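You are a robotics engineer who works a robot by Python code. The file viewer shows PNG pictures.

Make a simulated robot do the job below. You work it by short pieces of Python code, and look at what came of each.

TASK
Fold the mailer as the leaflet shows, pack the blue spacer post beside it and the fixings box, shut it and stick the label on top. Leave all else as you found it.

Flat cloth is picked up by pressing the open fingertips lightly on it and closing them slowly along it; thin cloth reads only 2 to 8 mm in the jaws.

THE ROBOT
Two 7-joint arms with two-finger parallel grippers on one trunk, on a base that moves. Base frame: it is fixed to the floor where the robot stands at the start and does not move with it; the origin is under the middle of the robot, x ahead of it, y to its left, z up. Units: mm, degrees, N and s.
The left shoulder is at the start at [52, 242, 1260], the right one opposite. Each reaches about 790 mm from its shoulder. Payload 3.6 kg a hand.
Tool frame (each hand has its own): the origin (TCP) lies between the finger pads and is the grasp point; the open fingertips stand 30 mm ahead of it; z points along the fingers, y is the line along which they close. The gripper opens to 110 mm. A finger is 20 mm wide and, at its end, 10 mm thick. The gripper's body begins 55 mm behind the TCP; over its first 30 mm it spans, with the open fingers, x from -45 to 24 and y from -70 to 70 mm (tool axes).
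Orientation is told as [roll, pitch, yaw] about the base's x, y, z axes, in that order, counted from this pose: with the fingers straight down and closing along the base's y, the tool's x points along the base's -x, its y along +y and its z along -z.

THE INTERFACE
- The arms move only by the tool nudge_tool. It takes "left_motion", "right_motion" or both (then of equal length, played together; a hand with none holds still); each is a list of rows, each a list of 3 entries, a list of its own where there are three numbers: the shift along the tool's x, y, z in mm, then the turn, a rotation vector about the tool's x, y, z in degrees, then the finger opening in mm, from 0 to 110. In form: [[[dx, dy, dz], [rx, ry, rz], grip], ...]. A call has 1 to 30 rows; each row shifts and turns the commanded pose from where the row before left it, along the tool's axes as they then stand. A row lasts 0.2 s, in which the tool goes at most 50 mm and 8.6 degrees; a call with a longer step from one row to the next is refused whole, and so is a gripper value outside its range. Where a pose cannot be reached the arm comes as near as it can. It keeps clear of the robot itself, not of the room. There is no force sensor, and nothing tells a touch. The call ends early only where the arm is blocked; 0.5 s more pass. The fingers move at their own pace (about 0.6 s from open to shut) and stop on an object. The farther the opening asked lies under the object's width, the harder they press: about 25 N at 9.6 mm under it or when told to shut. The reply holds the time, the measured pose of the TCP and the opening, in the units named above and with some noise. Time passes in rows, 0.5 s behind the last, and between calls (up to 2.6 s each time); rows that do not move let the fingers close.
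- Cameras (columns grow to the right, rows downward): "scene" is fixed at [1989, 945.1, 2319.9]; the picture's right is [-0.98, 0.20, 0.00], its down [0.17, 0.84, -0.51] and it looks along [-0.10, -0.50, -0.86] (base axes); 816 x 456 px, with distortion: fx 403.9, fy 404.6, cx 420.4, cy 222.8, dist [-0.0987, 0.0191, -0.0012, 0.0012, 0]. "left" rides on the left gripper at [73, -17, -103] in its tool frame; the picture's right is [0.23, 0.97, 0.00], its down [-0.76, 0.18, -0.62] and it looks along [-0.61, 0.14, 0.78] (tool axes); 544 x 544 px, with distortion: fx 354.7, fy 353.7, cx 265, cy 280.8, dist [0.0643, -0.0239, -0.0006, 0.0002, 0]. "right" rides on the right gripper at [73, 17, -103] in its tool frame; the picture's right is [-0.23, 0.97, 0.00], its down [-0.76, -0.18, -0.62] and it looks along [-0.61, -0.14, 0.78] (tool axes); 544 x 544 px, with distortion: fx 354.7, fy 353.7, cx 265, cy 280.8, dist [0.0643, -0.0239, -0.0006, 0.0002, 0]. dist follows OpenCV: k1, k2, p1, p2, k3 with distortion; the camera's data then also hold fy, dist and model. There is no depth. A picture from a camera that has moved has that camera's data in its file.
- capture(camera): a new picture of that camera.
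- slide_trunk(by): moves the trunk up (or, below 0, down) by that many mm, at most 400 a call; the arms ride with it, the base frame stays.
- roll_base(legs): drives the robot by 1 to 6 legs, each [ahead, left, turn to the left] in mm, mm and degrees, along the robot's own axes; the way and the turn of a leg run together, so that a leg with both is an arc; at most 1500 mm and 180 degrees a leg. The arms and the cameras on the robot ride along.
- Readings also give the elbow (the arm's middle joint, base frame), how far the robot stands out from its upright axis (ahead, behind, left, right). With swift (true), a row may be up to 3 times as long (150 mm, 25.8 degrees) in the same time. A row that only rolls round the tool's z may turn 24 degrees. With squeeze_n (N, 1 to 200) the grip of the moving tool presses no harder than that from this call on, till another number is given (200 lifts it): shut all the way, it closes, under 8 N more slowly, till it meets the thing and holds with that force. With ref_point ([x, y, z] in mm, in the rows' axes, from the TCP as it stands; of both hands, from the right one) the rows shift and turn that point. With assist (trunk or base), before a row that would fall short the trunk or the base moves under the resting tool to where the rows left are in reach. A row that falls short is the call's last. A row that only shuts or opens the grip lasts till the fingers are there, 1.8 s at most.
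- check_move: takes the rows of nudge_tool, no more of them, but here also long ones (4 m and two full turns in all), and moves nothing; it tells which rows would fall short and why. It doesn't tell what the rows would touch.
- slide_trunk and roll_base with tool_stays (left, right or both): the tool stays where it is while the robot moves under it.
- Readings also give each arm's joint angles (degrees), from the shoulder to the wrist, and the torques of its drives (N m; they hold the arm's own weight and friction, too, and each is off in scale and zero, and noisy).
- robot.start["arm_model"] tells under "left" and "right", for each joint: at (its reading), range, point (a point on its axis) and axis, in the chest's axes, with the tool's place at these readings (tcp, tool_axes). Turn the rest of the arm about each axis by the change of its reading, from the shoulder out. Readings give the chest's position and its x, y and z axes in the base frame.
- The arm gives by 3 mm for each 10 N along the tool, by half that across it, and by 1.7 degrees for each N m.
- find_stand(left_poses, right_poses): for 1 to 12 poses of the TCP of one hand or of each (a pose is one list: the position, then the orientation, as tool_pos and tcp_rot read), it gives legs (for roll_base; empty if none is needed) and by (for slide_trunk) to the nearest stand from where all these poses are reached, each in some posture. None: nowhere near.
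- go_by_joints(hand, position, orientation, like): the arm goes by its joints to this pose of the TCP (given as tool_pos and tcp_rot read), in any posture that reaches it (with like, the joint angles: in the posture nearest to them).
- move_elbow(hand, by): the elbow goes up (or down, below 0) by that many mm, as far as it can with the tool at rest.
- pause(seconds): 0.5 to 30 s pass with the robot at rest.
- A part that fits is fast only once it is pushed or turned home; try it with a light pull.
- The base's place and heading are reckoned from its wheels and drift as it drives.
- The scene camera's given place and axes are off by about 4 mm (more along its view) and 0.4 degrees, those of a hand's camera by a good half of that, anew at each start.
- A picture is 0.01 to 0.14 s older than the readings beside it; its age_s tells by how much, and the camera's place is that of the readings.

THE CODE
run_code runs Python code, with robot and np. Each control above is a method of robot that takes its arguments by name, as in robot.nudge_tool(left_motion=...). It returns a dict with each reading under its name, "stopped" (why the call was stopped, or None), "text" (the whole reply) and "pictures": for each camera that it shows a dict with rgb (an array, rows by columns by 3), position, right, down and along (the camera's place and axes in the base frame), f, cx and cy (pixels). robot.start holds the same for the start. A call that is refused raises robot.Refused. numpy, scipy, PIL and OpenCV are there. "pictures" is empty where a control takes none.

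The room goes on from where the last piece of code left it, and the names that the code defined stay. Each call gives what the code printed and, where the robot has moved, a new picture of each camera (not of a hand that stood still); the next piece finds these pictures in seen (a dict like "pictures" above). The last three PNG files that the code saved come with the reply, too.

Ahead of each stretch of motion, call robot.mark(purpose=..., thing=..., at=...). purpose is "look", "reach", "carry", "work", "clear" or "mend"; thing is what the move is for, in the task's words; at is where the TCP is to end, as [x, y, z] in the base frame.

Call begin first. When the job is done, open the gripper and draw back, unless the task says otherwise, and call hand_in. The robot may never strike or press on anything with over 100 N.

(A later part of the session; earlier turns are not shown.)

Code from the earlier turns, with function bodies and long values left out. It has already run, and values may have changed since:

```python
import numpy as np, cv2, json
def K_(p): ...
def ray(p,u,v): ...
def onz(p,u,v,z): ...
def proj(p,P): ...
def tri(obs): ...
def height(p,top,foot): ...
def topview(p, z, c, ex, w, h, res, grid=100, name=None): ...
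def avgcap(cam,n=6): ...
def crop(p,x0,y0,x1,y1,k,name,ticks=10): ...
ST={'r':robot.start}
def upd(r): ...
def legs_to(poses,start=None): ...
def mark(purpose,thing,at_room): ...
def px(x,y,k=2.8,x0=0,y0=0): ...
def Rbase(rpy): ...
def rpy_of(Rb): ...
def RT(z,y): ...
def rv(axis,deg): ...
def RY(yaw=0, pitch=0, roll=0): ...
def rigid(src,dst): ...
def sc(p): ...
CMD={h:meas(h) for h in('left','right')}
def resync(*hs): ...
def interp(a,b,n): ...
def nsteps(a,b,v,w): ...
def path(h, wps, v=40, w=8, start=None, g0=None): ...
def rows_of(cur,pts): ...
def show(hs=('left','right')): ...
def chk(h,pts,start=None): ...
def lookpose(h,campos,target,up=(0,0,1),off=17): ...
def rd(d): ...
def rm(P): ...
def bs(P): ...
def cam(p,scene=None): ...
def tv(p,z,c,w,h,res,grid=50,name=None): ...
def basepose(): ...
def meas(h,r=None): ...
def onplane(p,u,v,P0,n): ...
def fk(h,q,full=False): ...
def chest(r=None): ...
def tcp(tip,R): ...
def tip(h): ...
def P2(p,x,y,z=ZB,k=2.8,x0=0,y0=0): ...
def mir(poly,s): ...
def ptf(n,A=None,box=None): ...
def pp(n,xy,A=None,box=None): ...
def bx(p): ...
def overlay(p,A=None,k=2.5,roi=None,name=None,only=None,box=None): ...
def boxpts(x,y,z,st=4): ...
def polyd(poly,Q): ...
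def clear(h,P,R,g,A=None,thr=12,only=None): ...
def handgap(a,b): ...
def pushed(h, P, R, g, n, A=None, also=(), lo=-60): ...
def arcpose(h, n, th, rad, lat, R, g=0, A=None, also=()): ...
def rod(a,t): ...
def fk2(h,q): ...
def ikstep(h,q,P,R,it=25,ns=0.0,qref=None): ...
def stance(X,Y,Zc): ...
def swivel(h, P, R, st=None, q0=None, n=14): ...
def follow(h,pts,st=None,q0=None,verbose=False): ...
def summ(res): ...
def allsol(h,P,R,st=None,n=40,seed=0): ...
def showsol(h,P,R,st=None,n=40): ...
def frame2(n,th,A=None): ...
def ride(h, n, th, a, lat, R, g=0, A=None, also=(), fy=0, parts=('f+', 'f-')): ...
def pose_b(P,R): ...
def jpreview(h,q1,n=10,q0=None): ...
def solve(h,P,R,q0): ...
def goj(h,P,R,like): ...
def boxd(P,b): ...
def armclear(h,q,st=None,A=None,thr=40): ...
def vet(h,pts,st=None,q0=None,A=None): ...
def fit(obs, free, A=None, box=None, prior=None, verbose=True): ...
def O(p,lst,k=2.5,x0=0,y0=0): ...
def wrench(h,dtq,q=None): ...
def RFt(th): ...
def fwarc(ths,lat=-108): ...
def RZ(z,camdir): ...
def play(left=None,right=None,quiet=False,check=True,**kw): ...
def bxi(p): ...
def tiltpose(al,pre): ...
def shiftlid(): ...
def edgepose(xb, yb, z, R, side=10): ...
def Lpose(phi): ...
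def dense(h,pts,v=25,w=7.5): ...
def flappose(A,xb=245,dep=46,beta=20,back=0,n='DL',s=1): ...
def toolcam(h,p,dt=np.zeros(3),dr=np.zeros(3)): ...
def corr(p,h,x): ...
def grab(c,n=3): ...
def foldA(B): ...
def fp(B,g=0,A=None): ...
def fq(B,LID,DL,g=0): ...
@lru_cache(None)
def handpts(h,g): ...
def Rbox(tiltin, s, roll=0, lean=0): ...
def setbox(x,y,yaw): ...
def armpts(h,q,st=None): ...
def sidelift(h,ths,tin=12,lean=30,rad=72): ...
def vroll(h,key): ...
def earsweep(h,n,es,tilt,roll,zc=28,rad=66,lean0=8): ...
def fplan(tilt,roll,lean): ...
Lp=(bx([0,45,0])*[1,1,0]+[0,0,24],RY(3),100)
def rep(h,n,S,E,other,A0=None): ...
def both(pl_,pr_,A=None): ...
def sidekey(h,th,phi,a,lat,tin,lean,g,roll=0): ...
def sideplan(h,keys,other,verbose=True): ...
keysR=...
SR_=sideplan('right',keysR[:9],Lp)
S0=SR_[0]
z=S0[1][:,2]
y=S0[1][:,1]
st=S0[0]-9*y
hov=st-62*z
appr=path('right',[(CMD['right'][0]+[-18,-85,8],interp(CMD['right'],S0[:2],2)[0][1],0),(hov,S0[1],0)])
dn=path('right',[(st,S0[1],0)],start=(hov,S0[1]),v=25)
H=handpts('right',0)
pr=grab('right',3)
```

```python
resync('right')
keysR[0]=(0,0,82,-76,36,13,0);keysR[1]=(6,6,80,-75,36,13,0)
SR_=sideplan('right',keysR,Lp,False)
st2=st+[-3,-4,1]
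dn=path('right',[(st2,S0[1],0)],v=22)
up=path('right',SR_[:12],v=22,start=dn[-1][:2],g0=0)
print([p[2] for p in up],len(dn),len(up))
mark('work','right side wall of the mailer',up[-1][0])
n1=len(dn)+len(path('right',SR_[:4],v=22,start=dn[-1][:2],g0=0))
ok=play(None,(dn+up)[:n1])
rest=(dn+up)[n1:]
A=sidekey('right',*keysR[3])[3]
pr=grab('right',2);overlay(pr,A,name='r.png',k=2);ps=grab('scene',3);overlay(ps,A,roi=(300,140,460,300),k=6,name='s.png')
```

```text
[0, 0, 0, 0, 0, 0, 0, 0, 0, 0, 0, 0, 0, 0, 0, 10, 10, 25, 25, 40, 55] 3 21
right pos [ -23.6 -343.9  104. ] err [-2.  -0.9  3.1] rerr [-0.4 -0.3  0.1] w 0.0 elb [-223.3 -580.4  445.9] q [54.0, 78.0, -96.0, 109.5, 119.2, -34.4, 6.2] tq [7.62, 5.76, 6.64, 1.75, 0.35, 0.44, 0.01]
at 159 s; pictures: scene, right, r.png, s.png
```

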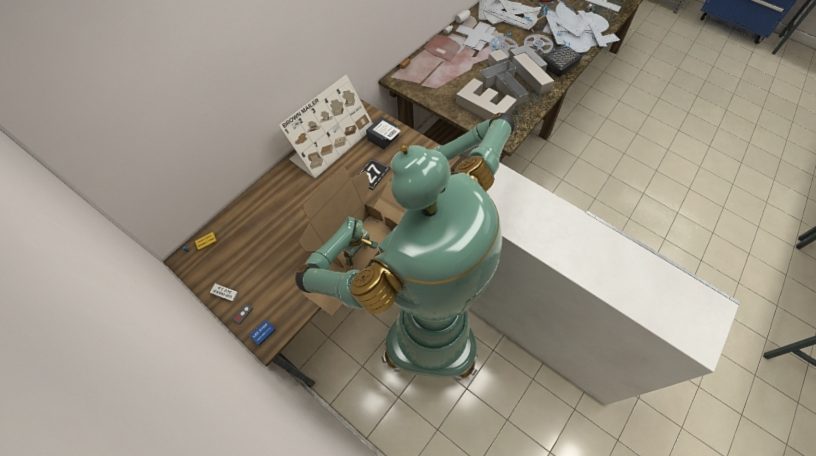

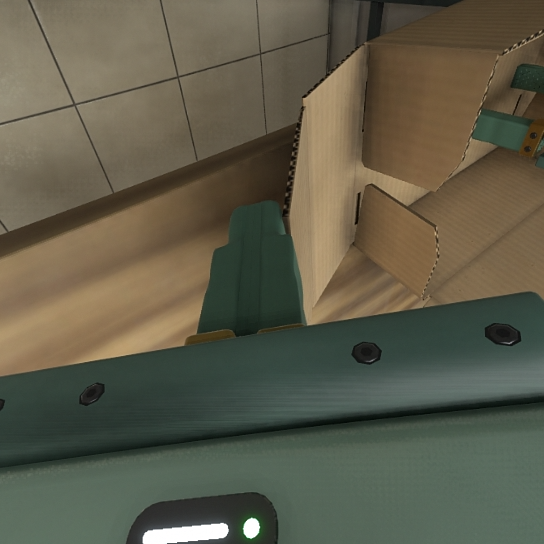

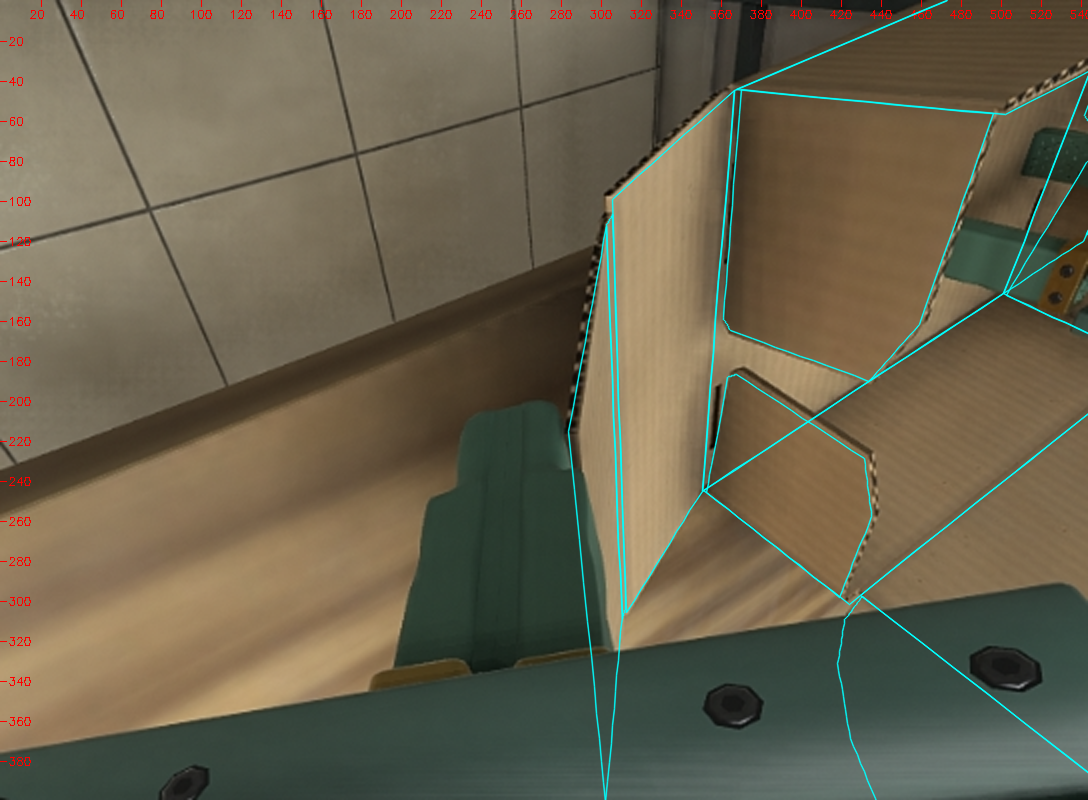

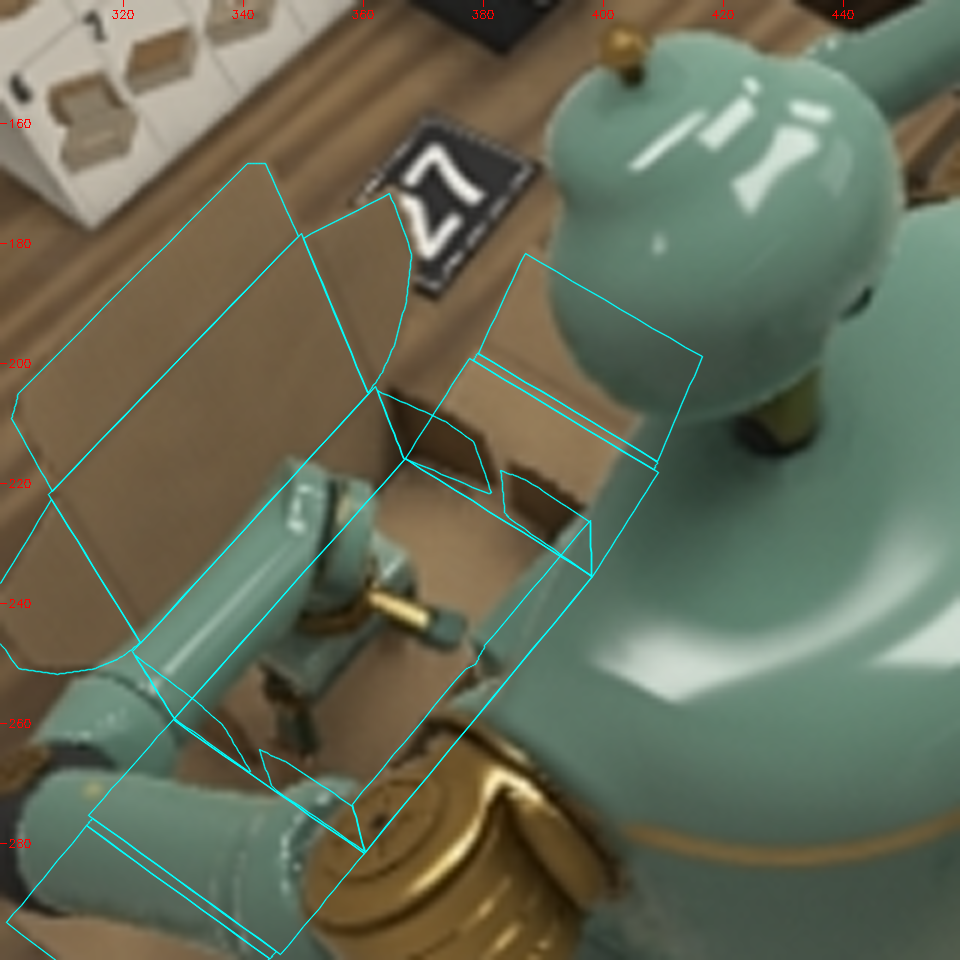

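```python
ok=play(None,rest)
A=sidekey('right',*keysR[11])[3]
pl=grab('left',2);overlay(pl,A,name='l.png',k=2)
pr=grab('right',2);overlay(pr,A,name='r.png',k=2);ps=grab('scene',3);overlay(ps,A,roi=(300,140,460,300),k=6,name='s.png')
```

```text
right pos [  41.3 -171.6  151.5] err [ 0.2 -1.7  4.5] rerr [ 0.1 -0.2  0.2] w 54.3 elb [ -60.5 -480.6  431.5] q [77.2, 44.6, -103.4, 112.2, 93.5, -64.4, 83.2] tq [11.71, 0.76, 5.96, 1.54, 0.0, 0.03, -0.02]
at 162 s; pictures: scene, right, l.png, r.png, s.png
```

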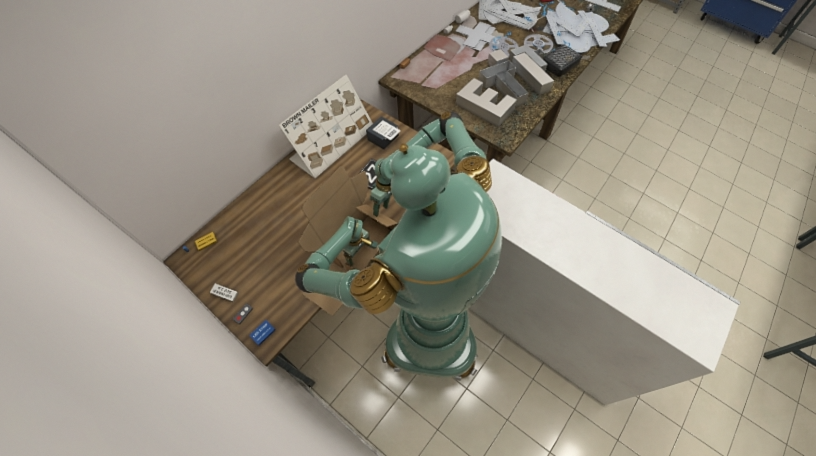

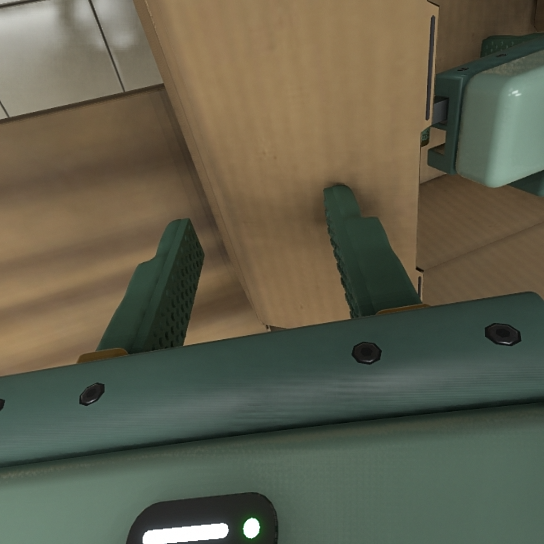

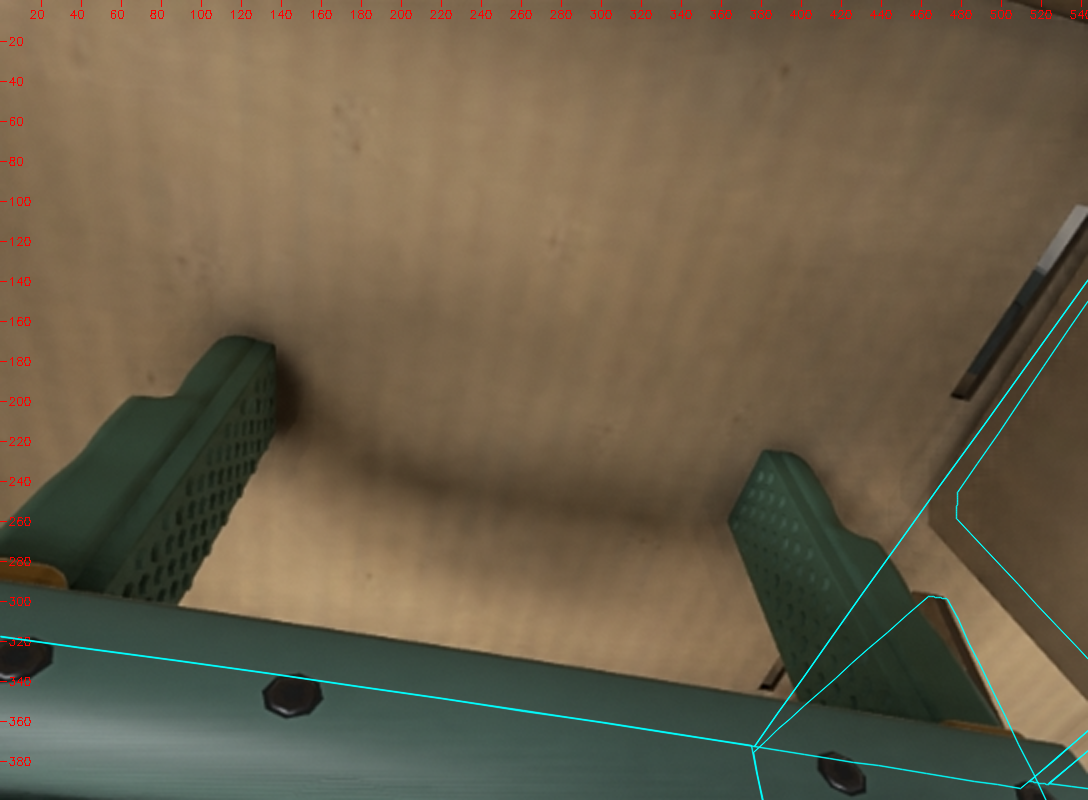

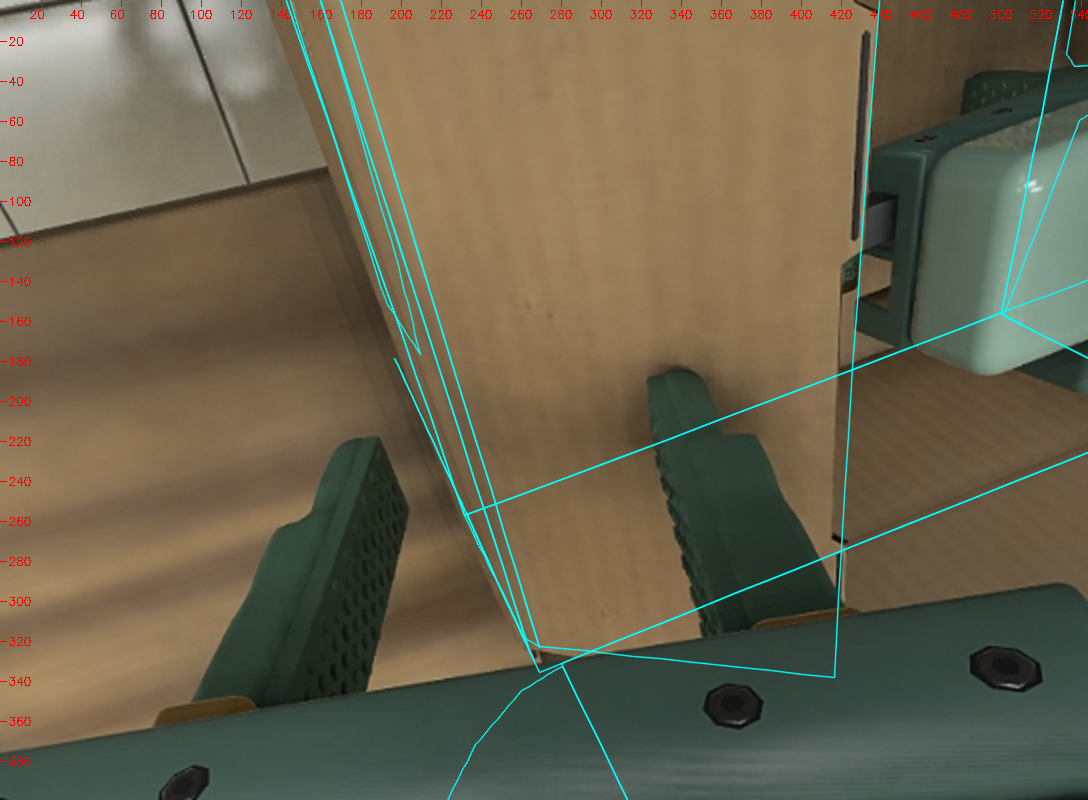

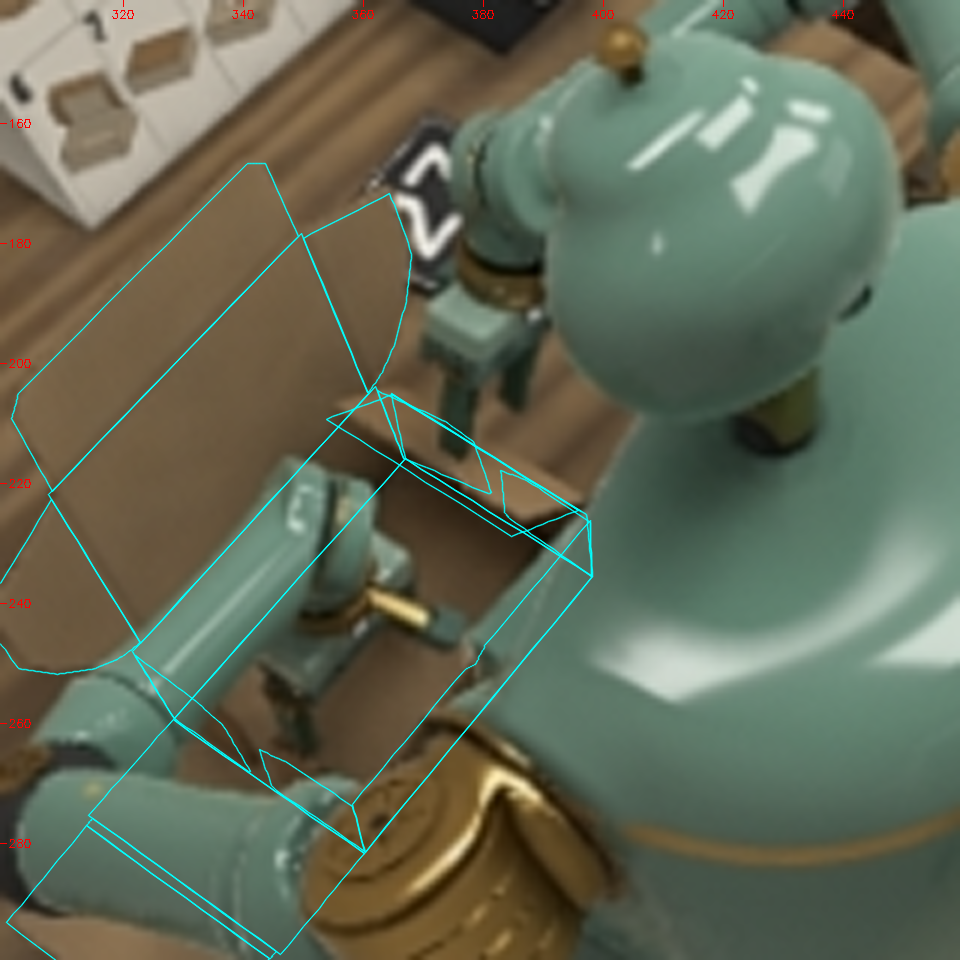

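```python
resync('right')
keysR[12]=(90,70,52,0,16,0,66);keysR[13]=(90,90,52,0,15,0,66);keysR[14]=(90,105,52,0,14,0,60);keysR[15]=(90,120,53,0,12,0,55)
SR_=sideplan('right',keysR,Lp,False)
roll=path('right',SR_[12:18],v=14)
print(len(roll),[p[2] for p in roll])
ok=play(None,roll)
A=sidekey('right',*keysR[17])[3]
pl=grab('left',2);overlay(pl,A,name='l.png',k=2)
pr=grab('right',2);overlay(pr,A,name='r.png',k=2);ps=grab('scene',3);overlay(ps,A,roi=(300,140,460,300),k=6,name='s.png')
```

```text
8 [66, 66, 66, 66, 60, 55, 49, 40]
right pos [  41.4 -156.5   77.5] err [0.9 1.9 9. ] rerr [ 0.7 -0.6  0.1] w 42.9 elb [ -34.6 -421.3  399.3] q [73.3, 31.9, -110.0, 101.3, 84.7, -68.3, 93.3] tq [4.18, 1.04, -1.63, -0.3, 0.15, -0.35, 0.09]
at 165 s; pictures: scene, right, l.png, r.png, s.png
```

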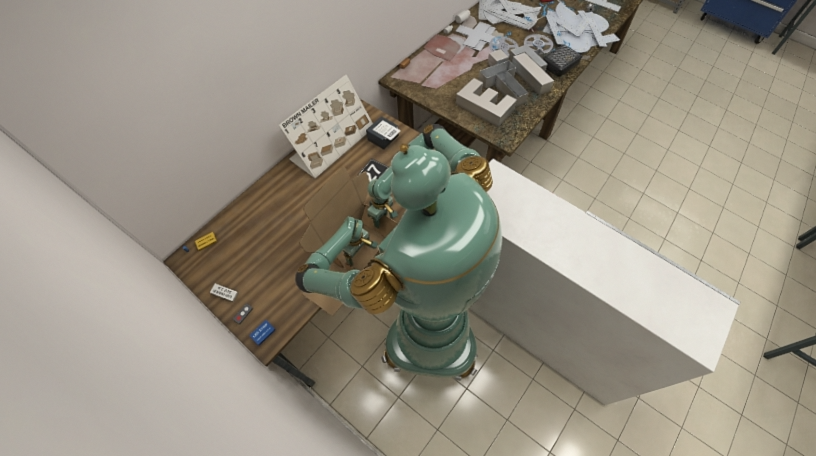

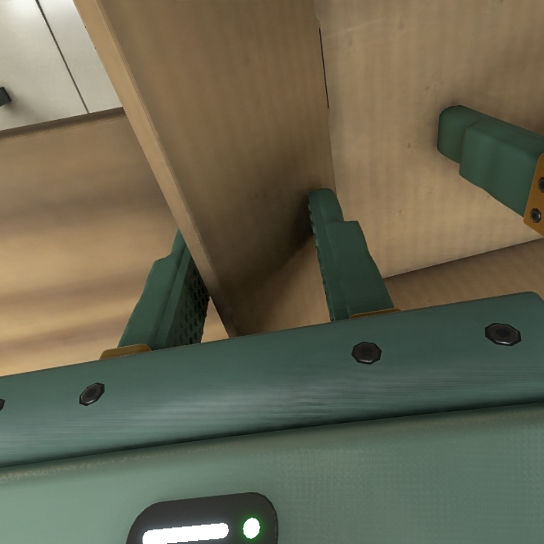

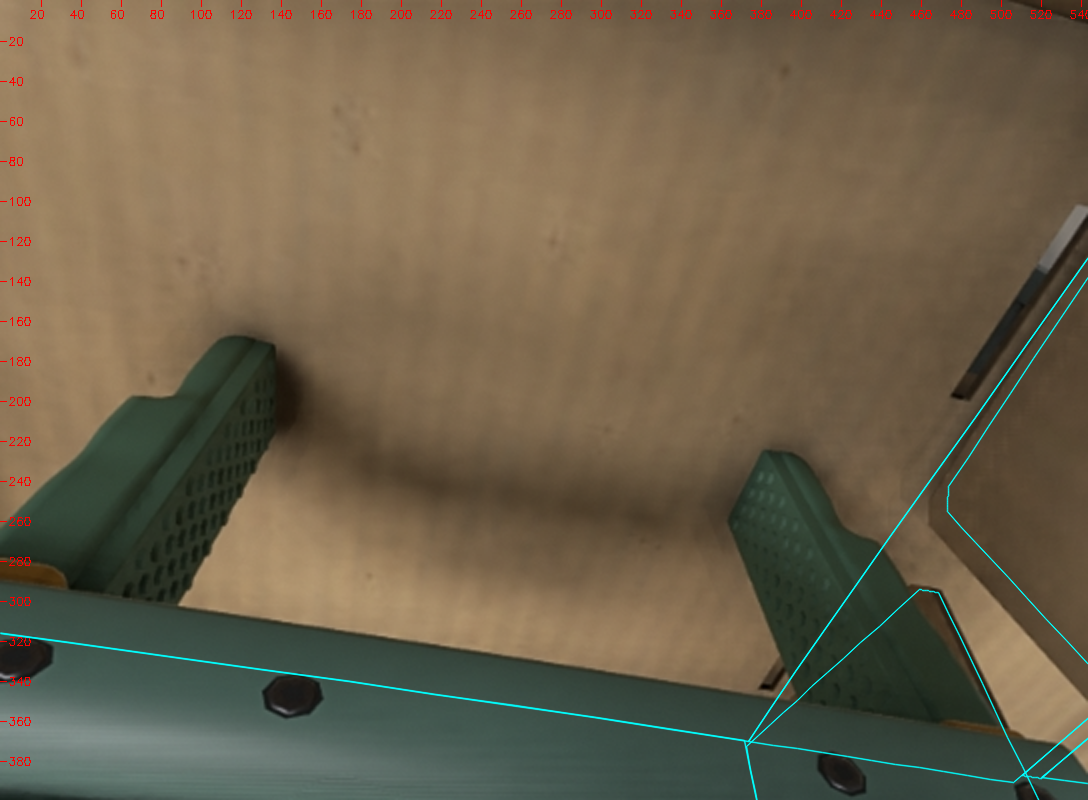

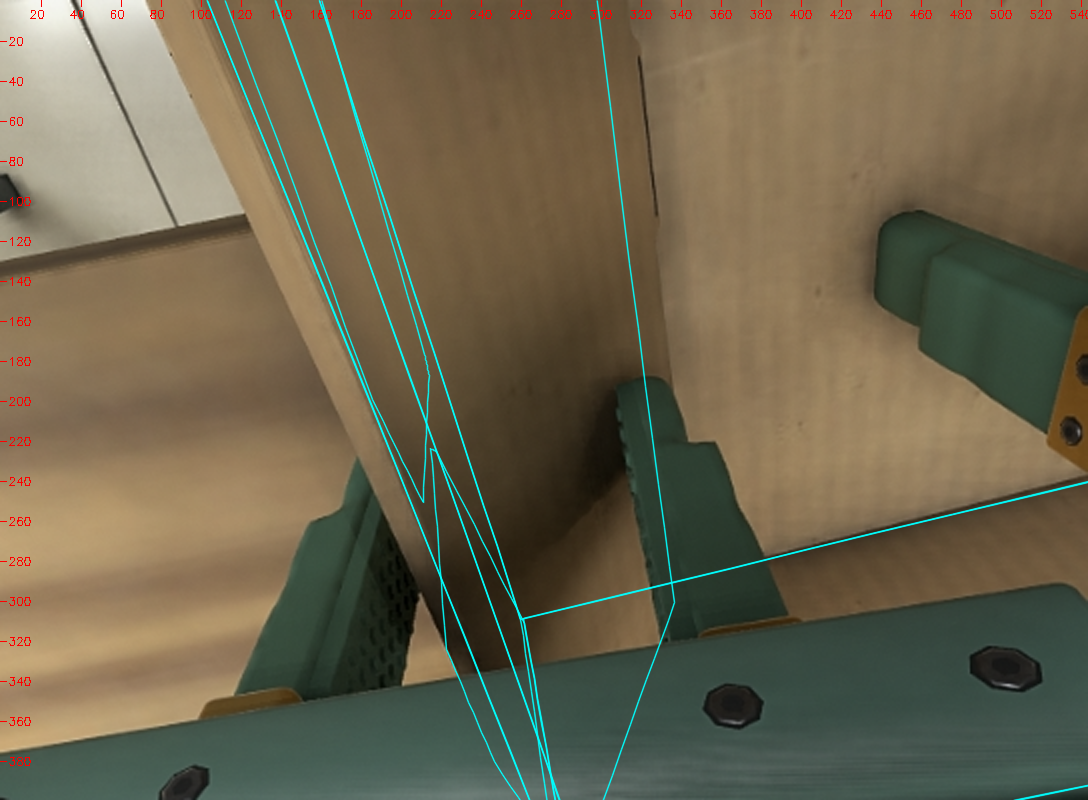

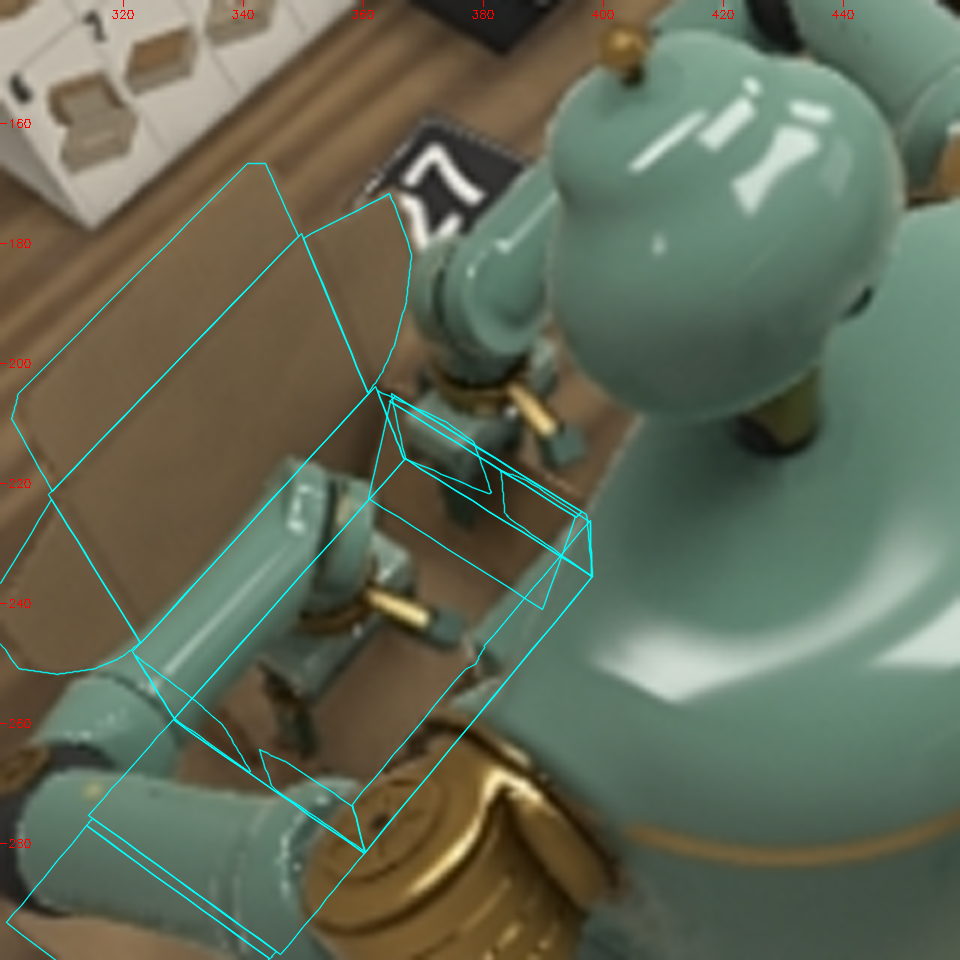

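```python
pr=grab('right',5);crop(pr,40,0,400,360,3.5,'r.png',20)
print(bxi(meas('right')[0]),meas('right')[1][:,2])
P,R=meas('right');g=42.9
print('in',bxi(P+30*R[:,2]+g/2*R[:,1]),'out',bxi(P+30*R[:,2]-g/2*R[:,1]))
print(wrench('right',np.array([4.18,1.04,-1.63,-0.3,0.15,-0.35,0.09])-np.array([12.3,1.5,5.5,2.2,0.0,0.03,0.0])))
ps=grab('scene',6);crop(ps,300,140,440,300,7,'s.png',20)
```

```text
[   1.  -117.    79.5] [ 0.   0.1 -1. ]
in [  1.2 -92.2  52.2] out [   1.3 -134.8   47.2]
[ -1.1   0.8 -24.3]
at 165 s; pictures: r.png, s.png
```

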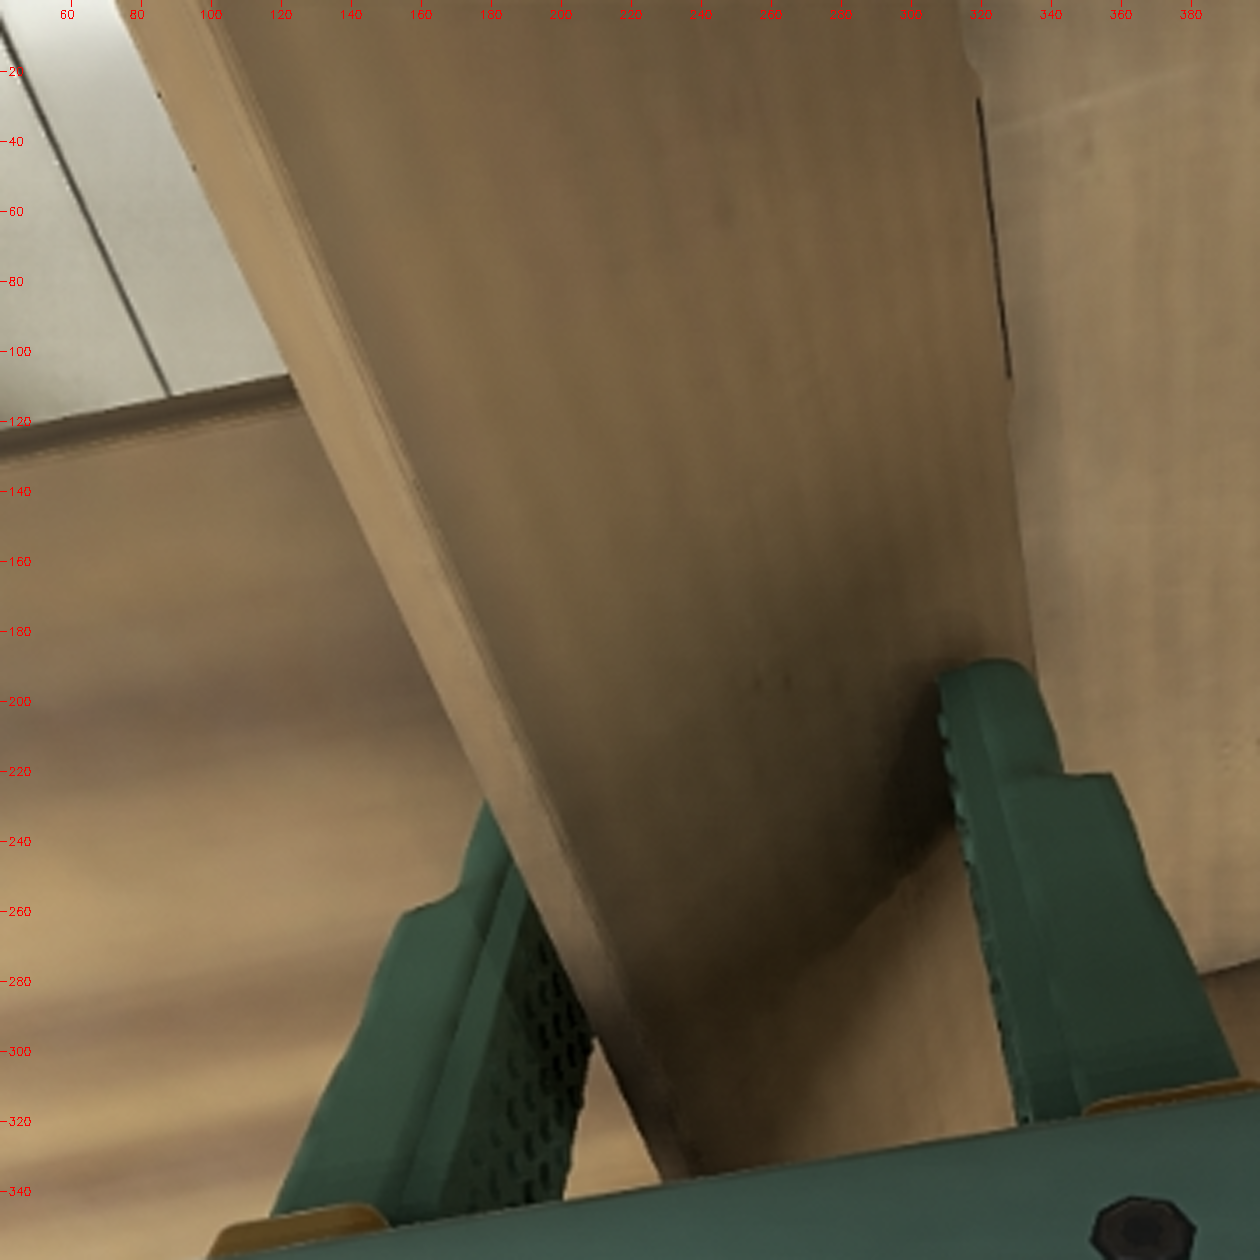

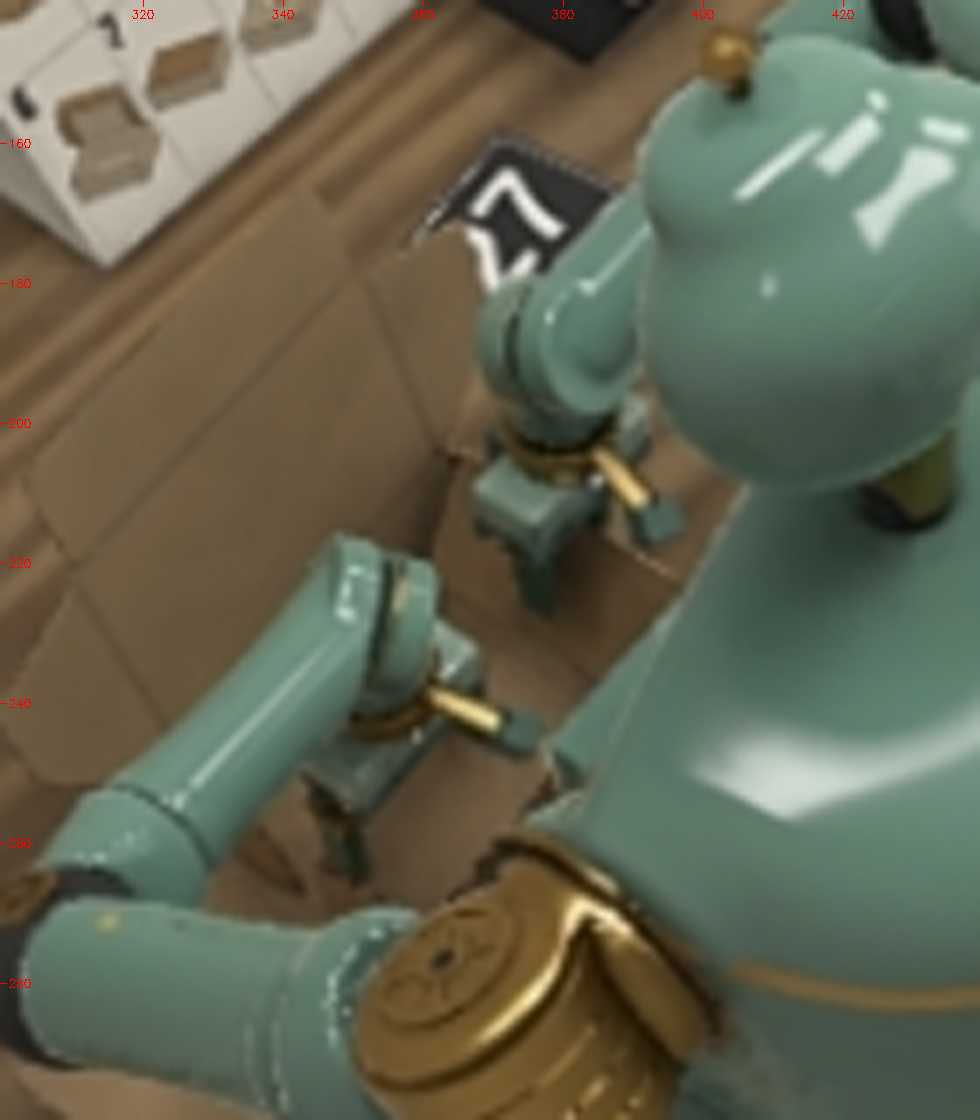

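```python
k18=SR_[18];k19=SR_[19]
c=CMD['right']
p=[(c[0]+[0,-2.5,1.5],interp(c,k18[:2],3)[0][1],31),(c[0]+[0,-5,0],interp(c,k18[:2],3)[1][1],26),(k18[0]+[0,0,2],k18[1],21),(k18[0]+[0,0,2],k18[1],21)]
for x in p: print(bxi(x[0]))
ok=play(None,p)
P,R=meas('right');g=ST['r']['right_width']
print('in',bxi(P+30*R[:,2]+g/2*R[:,1]),'out',bxi(P+30*R[:,2]-g/2*R[:,1]))
A=sidekey('right',*keysR[18])[3]
pr=grab('right',2);overlay(pr,A,name='r.png',k=2)
```

```text
[  -0.1 -121.4   72. ]
[  -0.3 -123.9   70.5]
[   0.  -121.7   64.7]
[   0.  -121.7   64.7]
right pos [  40.7 -161.1   69.2] err [0.1 0.2 6.5] rerr [-0.2 -0.4  0.3] w 31.2 elb [ -29.5 -413.5  399. ] q [73.4, 29.7, -111.5, 99.6, 84.6, -71.4, 95.8] tq [5.34, -0.7, 1.27, 0.95, 0.4, 0.75, 0.03]
in [   0.2 -104.5   42. ] out [   0.3 -135.7   40.5]
at 166 s; pictures: scene, right, r.png
```

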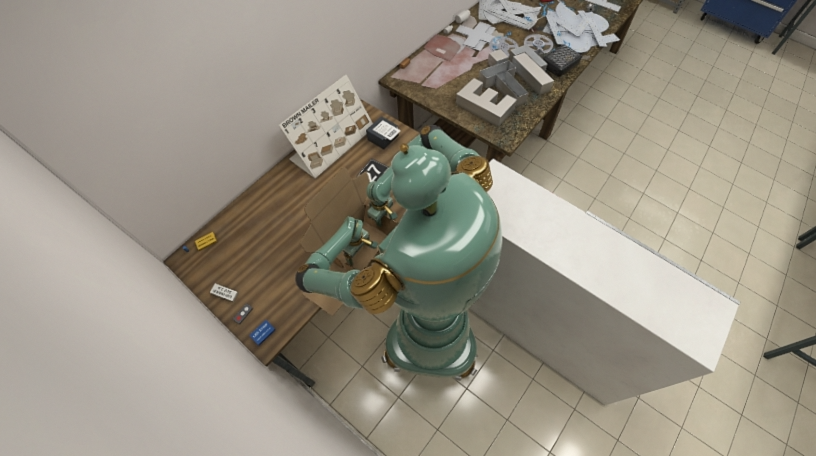

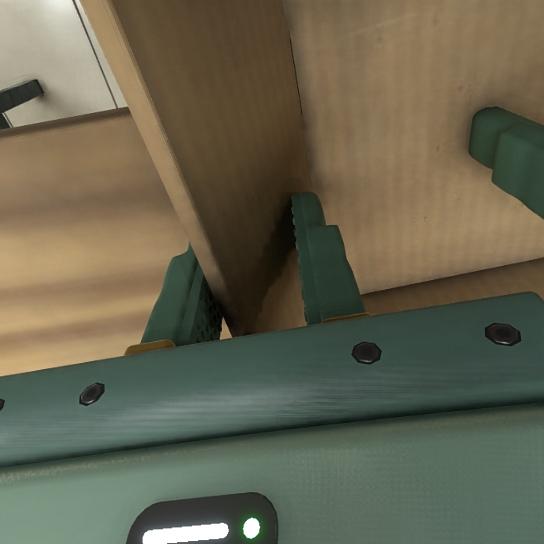

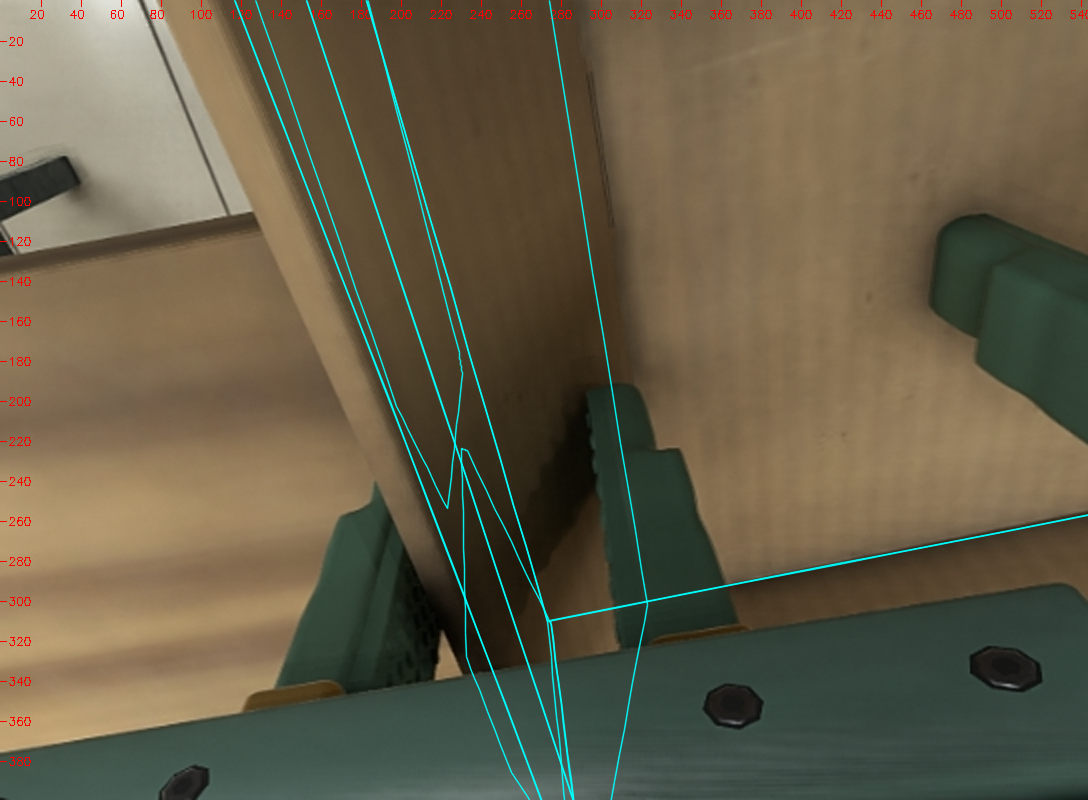

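```python
pr=grab('right',6);crop(pr,40,0,400,360,3.5,'r.png',20)
print('cam',bxi(pr['position']))
for uv in((81,0),(131,108),(190,243),(231,335),(100,0),(245,333)):
    print(uv,[bxi(onz(pr,*uv,z_)).round(1) for z_ in(80,87)])
for uv in((290,0),(306,115),(313,190)):
    print(uv,[bxi(onz(pr,*uv,z_)).round(1) for z_ in(0,12,20)])
for uv in((365,292),(544,257)):
    print(uv,[bxi(onz(pr,*uv,z_)).round(1) for z_ in(-.5,)])
pl=grab('left',3)
for uv in((475,198),(484,200),(382,343)): print(bxi(onz(pl,*uv,-.5)))
print(ST['r']['text'])
```

```text
cam [ -72.4 -110.1  169.8]
(81, 0) [array([ -78.1, -140.7,   82. ]), array([ -77.7, -138.3,   89. ])]
(131, 108) [array([ -59.3, -140.1,   82. ]), array([ -60.4, -137.7,   89. ])]
(190, 243) [array([ -23.2, -140. ,   82. ]), array([ -27.1, -137.6,   89. ])]
(231, 335) [array([  16.6, -139.3,   82. ]), array([   9.5, -137. ,   89. ])]
(100, 0) [array([ -77.4, -137.3,   82. ]), array([ -77. , -135.1,   89. ])]
(245, 333) [array([  16.9, -134.3,   82. ]), array([   9.8, -132.4,   89. ])]
(290, 0) [array([-67.3, -95.4,   2. ]), array([-67.7, -96.5,  14. ]), array([-67.9, -97.2,  22. ])]
(306, 115) [array([-27.9, -95.3,   2. ]), array([-31.1, -96.4,  14. ]), array([-33.2, -97.1,  22. ])]
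(313, 190) [array([  7.1, -97. ,   2. ]), array([  1.5, -97.9,  14. ]), array([ -2.3, -98.6,  22. ])]
(365, 292) [array([ 82.5, -74.7,   1.5])]
(544, 257) [array([81.5, 27. ,  1.5])]
[-27.1 122.7   1.5]
[-27.  126.7   1.5]
[ 61.7 124.5   1.5]
time_s: 166.0
left_tool_pos: [2059.4, 148.5, 813.4]
left_tcp_rot: [0.0, -0.3, -47.7]
left_width: 99.6
left_joint angles: [59.1, 16.0, -99.4, 86.3, -148.8, 84.3, -122.1]
left_joint torques: [6.82, -0.08, 1.18, 2.31, 0.51, 0.07, -0.15]
left_elbow: [2212.8, 369.6, 1110.4]
right_tool_pos: [1938.2, 38.8, 852.2]
right_tcp_rot: [2.8, -0.4, -47.5]
right_width: 31.2
right_joint angles: [73.4, 29.7, -111.5, 99.6, 84.6, -71.4, 95.8]
right_joint torques: [5.34, -0.7, 1.27, 0.95, 0.4, 0.75, 0.03]
right_elbow: [1698.3, -66.4, 1182.0]
right joints allow a turn about the tool's z of: [70.0, -270.0]
trunk travel left (down, up): [-406.0, 357.0]
robot x, y, heading: [1792.3, 408.6, -50.9]
stands out: [429.0, 304.0, 366.0, 444.0]
chest position: [1807.7, 389.5, 1293.3]
chest axes: [[0.6301, -0.7735, -0.0684], [0.7753, 0.6316, 0.0002], [0.043, -0.0531, 0.9977]]
at 168 s; pictures: r.png
```

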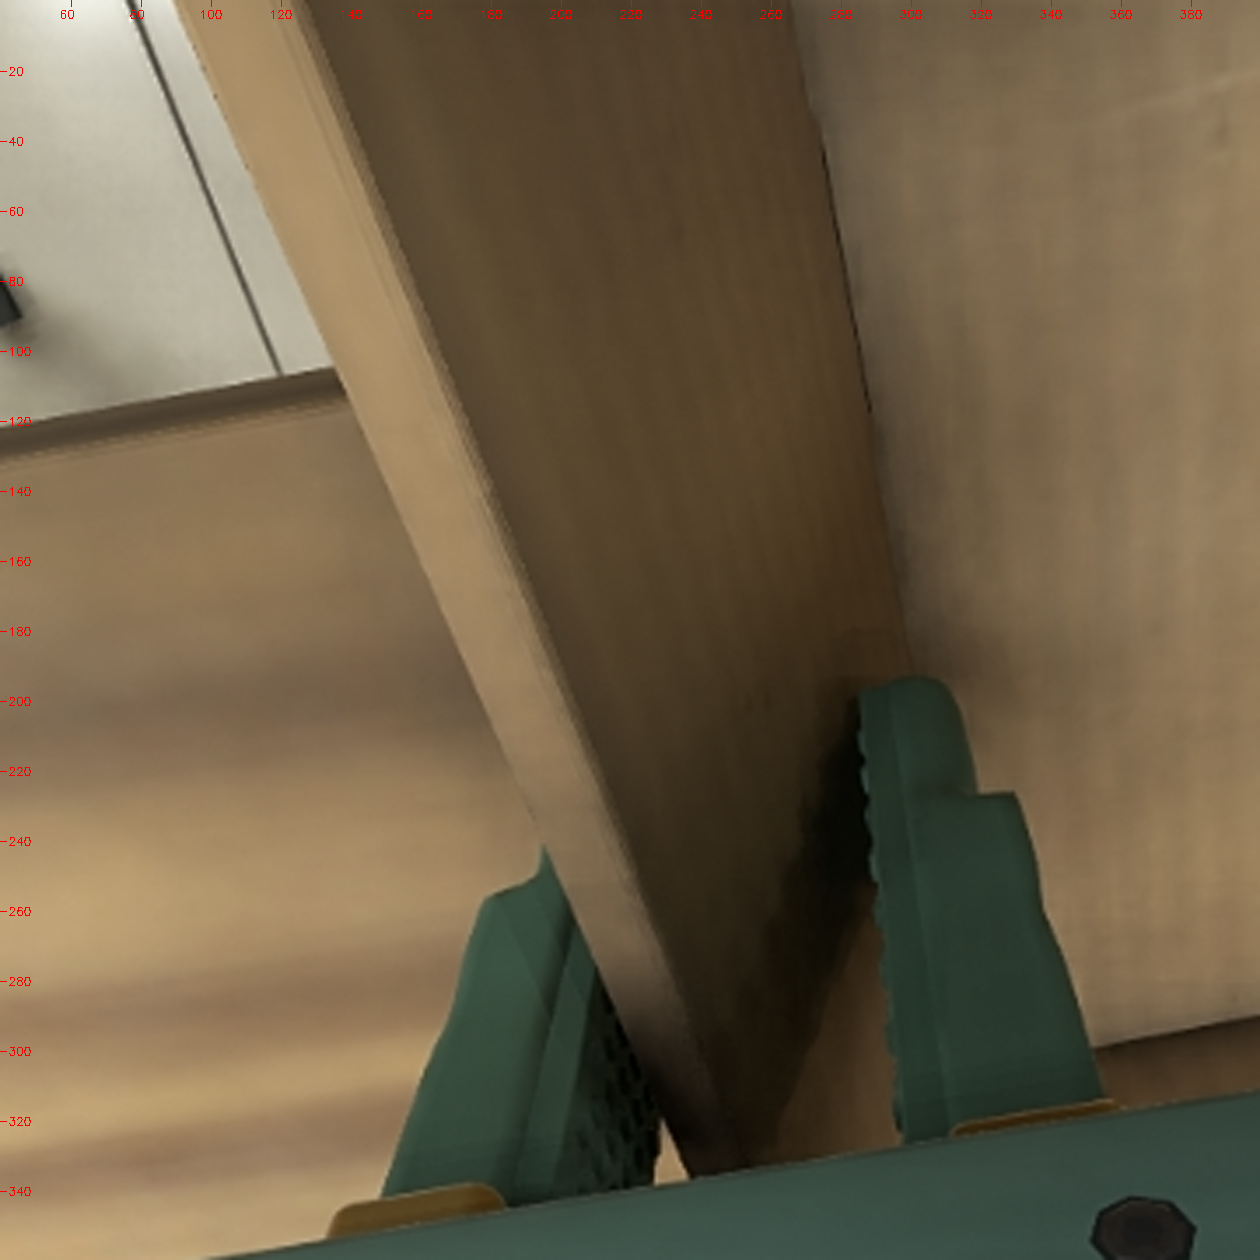

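```python
r=robot.capture(camera='right');print({k:v for k,v in r.items() if 'right' in k})
k20=SR_[20]
mid=interp(k18[:2],k19[:2],2)[0]
p=[(mid[0]+[0,0,2],mid[1],17),(k19[0]+[0,0,2],k19[1],12),(k19[0]+[0,-1.5,1],k19[1],8),(k20[0]+[0,1,2],k20[1],4),(k20[0]+[0,0.5,2],k20[1],0),(k20[0]+[0,0.5,2],k20[1],0)]
for x in p: print(bxi(x[0]))
ok=play(None,p)
P,R=meas('right');g=ST['r']['right_width']
print('in',bxi(P+30*R[:,2]+g/2*R[:,1]),'out',bxi(P+30*R[:,2]-g/2*R[:,1]))
A=sidekey('right',*keysR[20])[3]
pr=grab('right',2);overlay(pr,A,name='r.png',k=2)
```

```text
{}
[  -0.  -123.5   62.2]
[  -0.  -125.4   59.6]
[  -0.1 -126.9   58.6]
[   0.1 -128.5   57. ]
[   0. -129.   57.]
[   0. -129.   57.]
right pos [  41.6 -169.7   59.1] err [ 0.5 -1.2  4.1] rerr [-0.2 -0.3  0.2] w 8.8 elb [ -30.6 -407.3  395.5] q [73.0, 28.7, -112.7, 98.1, 84.2, -73.2, 97.1] tq [6.5, -3.44, 3.63, 2.44, 0.64, 1.68, 0.2]
in [   0.6 -125.9   31.1] out [   0.7 -134.7   31.1]
at 169 s; pictures: scene, right, r.png
```

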